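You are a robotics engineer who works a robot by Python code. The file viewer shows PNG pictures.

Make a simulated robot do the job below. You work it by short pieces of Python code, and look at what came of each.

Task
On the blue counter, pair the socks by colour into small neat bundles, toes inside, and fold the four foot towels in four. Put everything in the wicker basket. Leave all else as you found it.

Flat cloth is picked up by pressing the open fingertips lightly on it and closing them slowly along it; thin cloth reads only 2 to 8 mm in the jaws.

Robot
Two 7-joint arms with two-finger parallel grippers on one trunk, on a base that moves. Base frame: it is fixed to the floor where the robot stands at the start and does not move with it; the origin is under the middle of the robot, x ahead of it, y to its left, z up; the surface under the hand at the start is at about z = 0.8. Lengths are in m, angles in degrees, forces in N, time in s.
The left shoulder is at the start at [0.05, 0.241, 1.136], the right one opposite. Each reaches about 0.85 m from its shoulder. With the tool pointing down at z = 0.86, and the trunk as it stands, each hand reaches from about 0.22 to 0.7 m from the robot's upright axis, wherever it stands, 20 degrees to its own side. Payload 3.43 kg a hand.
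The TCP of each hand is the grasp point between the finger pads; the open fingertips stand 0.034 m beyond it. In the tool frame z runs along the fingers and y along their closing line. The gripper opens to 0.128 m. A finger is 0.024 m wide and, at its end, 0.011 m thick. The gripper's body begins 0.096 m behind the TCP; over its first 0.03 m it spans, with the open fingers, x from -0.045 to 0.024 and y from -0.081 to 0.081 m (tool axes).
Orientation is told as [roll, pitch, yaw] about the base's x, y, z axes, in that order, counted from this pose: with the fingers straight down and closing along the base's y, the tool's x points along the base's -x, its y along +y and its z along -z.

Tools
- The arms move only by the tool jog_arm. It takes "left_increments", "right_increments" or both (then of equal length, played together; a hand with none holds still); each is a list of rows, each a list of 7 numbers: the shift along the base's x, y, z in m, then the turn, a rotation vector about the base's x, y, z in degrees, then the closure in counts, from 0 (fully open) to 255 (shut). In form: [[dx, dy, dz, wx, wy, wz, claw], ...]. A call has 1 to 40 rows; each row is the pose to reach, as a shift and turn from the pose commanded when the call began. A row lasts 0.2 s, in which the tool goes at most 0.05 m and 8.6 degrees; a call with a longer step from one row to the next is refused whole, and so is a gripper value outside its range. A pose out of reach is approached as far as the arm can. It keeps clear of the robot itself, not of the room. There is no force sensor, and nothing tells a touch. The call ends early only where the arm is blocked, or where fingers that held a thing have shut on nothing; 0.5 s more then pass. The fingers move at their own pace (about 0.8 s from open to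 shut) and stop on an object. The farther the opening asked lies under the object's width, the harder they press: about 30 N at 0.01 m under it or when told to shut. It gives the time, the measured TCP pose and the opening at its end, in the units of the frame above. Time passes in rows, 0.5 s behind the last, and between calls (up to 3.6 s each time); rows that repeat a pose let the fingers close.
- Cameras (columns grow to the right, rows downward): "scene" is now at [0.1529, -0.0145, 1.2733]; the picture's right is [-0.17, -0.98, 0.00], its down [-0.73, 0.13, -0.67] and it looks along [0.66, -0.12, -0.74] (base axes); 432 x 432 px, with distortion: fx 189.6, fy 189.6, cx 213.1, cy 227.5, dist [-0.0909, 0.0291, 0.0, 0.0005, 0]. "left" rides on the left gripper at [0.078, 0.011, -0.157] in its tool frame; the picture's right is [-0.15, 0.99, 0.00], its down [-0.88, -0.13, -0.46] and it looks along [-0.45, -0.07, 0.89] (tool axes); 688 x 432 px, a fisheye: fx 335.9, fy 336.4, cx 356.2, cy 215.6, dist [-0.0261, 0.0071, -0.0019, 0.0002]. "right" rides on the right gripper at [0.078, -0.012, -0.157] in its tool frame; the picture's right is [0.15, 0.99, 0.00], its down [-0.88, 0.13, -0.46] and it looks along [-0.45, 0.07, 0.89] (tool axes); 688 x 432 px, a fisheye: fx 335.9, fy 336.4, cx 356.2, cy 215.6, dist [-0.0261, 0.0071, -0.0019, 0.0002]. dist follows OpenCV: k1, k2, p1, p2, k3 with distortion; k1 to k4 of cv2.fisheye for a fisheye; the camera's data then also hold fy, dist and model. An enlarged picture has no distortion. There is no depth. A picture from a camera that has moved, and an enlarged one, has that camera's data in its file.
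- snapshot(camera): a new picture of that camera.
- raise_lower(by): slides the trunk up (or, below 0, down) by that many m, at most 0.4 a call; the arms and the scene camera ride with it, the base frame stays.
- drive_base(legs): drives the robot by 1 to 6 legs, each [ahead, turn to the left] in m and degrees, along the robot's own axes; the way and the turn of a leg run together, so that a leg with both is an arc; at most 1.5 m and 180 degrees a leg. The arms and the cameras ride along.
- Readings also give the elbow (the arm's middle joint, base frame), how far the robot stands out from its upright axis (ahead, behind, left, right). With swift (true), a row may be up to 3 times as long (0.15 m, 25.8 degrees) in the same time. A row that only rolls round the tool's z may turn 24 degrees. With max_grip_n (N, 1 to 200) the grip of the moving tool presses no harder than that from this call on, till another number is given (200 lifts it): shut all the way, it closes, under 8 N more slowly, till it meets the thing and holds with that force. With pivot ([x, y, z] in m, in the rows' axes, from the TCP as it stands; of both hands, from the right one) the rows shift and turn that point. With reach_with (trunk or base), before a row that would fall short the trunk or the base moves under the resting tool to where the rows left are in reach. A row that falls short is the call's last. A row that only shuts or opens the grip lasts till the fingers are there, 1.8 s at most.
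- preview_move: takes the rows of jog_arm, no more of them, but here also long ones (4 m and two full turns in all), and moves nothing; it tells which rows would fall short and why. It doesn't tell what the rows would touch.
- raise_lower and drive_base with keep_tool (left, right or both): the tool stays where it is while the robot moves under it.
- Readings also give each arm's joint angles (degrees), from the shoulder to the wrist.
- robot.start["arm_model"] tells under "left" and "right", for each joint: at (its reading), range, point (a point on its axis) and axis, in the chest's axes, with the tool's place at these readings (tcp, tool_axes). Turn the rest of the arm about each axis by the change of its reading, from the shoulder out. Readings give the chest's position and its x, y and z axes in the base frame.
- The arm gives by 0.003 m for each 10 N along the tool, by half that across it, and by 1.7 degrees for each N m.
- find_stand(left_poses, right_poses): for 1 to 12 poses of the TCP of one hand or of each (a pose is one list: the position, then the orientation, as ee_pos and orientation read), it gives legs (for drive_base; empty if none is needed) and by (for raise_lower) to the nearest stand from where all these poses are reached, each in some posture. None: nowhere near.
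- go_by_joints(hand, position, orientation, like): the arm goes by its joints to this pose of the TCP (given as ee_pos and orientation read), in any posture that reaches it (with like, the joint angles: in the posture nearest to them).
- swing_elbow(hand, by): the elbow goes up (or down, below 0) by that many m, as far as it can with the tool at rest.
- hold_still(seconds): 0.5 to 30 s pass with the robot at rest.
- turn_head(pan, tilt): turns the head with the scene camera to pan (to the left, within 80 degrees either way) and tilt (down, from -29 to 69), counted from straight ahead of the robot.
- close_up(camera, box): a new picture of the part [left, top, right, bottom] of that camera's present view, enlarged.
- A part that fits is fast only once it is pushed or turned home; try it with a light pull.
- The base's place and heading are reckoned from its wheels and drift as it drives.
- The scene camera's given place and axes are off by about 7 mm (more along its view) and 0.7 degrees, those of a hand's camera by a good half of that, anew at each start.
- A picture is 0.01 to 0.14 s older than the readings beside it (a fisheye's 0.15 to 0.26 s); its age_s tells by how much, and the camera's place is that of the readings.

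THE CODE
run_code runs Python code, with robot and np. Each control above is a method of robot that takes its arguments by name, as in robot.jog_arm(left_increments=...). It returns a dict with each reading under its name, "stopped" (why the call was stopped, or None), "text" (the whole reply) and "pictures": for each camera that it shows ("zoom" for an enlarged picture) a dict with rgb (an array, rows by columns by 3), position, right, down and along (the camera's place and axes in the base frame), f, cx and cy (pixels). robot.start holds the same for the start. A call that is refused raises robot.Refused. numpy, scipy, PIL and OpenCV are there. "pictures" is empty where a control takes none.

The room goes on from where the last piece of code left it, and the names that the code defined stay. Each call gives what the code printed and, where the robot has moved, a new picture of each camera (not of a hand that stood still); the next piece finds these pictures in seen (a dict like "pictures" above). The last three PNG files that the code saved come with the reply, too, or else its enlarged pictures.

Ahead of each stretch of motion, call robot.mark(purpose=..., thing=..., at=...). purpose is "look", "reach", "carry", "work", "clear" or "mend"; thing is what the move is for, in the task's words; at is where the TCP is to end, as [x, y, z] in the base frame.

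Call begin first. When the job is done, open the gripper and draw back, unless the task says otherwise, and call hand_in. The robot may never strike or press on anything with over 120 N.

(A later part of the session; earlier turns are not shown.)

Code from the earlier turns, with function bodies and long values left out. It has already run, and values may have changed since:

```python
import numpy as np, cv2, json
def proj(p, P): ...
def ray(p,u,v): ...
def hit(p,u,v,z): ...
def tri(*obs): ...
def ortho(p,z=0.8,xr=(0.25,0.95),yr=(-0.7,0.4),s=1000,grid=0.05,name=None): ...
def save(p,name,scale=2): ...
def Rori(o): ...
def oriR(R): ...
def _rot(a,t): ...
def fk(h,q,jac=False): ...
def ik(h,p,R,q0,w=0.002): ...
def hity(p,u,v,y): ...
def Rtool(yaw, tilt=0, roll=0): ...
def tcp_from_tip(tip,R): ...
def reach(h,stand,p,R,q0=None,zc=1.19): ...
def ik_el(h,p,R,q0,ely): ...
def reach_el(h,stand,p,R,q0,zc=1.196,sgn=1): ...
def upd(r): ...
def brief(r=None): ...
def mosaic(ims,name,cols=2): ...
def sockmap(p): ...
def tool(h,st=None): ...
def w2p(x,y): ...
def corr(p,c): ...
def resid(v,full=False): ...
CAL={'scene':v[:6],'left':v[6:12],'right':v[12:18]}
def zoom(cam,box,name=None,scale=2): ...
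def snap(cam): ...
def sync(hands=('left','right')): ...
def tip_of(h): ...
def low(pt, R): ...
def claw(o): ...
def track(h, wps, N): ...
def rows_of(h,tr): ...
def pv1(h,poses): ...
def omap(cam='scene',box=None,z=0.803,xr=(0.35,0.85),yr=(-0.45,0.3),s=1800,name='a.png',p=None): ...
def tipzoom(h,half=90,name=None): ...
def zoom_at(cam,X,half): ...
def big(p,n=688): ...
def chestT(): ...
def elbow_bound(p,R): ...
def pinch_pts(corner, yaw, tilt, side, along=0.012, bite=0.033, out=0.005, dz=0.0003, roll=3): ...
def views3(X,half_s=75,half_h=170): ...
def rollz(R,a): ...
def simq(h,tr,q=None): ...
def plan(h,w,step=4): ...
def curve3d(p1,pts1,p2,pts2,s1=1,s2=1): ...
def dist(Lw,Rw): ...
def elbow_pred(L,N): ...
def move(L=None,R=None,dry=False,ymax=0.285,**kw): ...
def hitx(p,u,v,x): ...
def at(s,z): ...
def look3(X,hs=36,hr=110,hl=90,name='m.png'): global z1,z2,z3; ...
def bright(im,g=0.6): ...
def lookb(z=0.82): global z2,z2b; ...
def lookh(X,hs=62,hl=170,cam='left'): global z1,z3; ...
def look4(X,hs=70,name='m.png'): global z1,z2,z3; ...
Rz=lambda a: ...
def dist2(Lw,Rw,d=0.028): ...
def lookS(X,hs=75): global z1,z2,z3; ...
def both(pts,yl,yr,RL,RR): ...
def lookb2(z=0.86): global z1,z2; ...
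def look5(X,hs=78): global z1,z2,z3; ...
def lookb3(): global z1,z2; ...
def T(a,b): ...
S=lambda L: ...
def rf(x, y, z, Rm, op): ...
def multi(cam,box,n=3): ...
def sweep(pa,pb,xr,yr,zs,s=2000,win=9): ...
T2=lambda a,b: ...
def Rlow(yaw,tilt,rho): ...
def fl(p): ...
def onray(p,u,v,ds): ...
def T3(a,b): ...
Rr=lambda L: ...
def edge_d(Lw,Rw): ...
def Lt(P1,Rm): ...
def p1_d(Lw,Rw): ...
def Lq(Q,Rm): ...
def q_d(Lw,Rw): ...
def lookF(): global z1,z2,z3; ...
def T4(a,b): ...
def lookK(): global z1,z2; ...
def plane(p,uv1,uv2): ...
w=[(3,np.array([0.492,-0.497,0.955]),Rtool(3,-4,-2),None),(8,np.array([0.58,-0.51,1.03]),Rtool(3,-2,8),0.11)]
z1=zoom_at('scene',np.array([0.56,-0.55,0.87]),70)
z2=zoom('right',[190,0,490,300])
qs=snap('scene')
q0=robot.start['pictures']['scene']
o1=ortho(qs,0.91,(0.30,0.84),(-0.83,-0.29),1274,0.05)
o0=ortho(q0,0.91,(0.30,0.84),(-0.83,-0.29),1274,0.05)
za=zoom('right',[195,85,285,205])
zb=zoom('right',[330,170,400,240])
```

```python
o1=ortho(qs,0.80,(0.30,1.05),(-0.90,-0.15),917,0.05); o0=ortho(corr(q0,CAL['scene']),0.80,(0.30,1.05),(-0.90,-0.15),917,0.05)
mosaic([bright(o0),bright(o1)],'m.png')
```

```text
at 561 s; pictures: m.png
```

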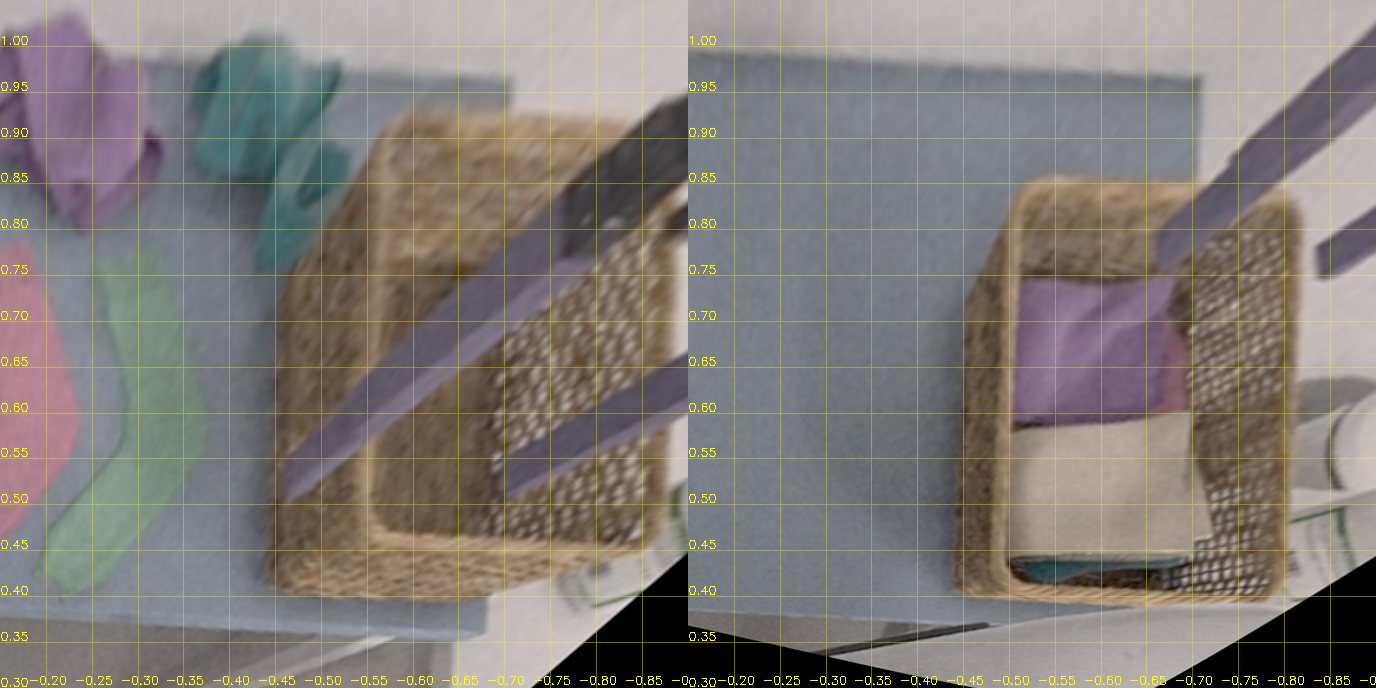

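```python
robot.mark(purpose='clear',thing='wicker basket',at=[0.595,-0.36,1.10])
wr=[(6,np.array([0.61,-0.35,1.07]),Rtool(3,14,16),0.128)]
wl=[(6,np.array([0.745,0.13,1.06]),None,0.128)]
r=move(wl,wr)
z1=zoom_at('scene',np.array([0.56,-0.55,0.87]),75)
mosaic([bright(big(z1)),bright(cv2.resize(snap('scene')['rgb'],(688,688)))],'m.png')
```

```text
left tip [0.7448 0.1297 1.0601] err mm [-0.2 -0.3  0.1] 0.4 deg open 0.1278 elbow [0.422, 0.235, 1.26] q [103, 22, -88, 56, 94, -93, -77]
right tip [ 0.6097 -0.3496  1.0709] err mm [-0.3  0.4  0.9] 0.2 deg open 0.1278 elbow [0.416, -0.657, 1.185] q [76, 74, -47, 125, 100, -96, 62]
t 562.6 chest [0.1601, -0.1641, 1.1949]
at 563 s; pictures: scene, right, left, m.png
```

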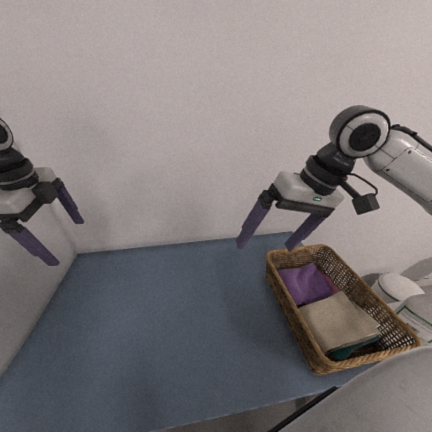

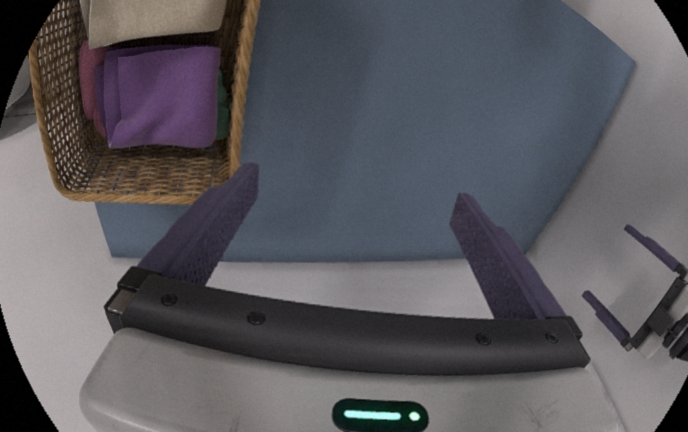

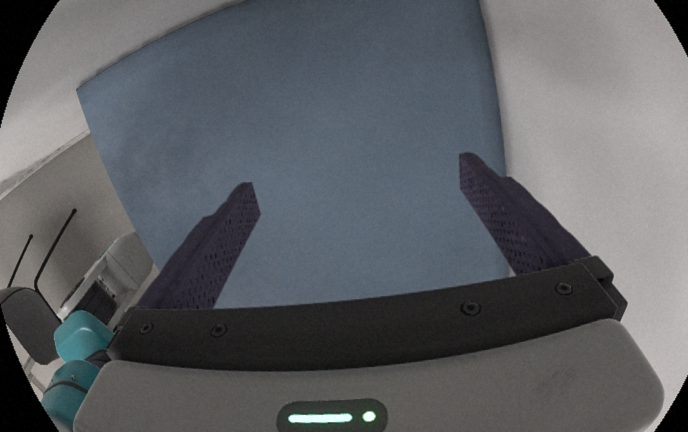

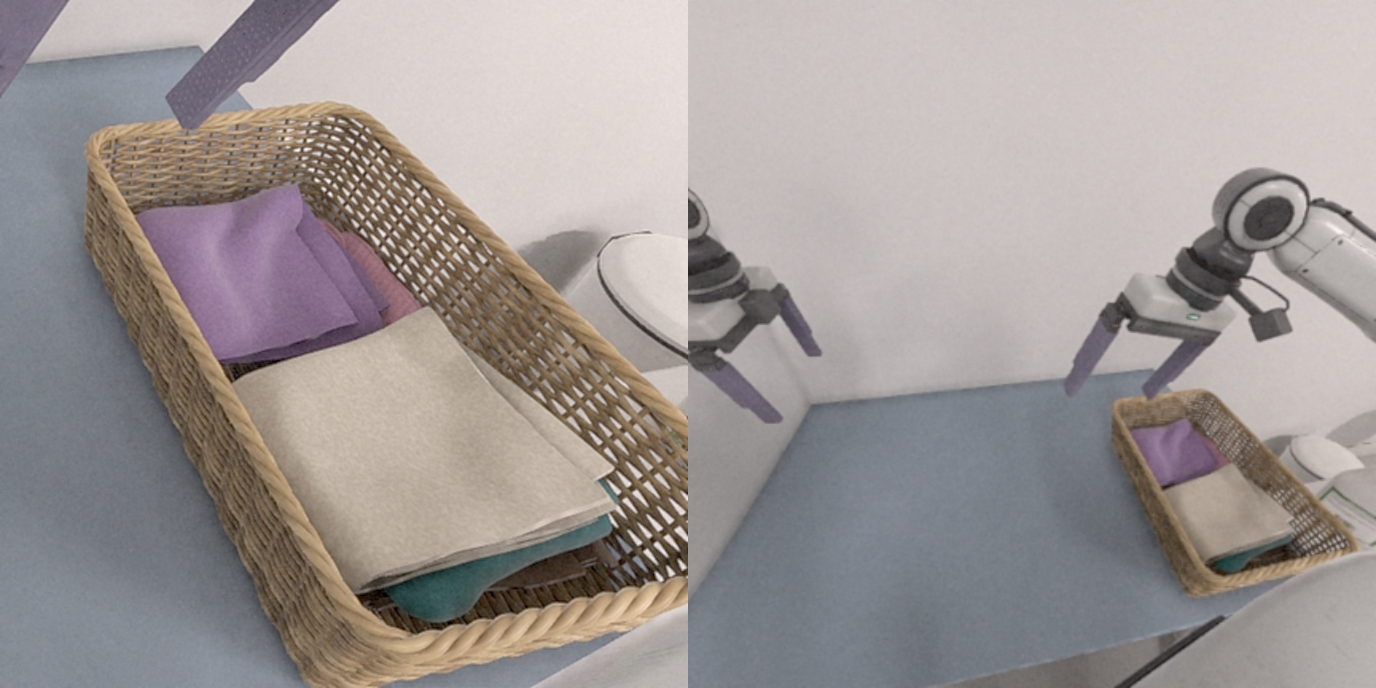

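Request:
hand_in()

```text
Handed in.
```

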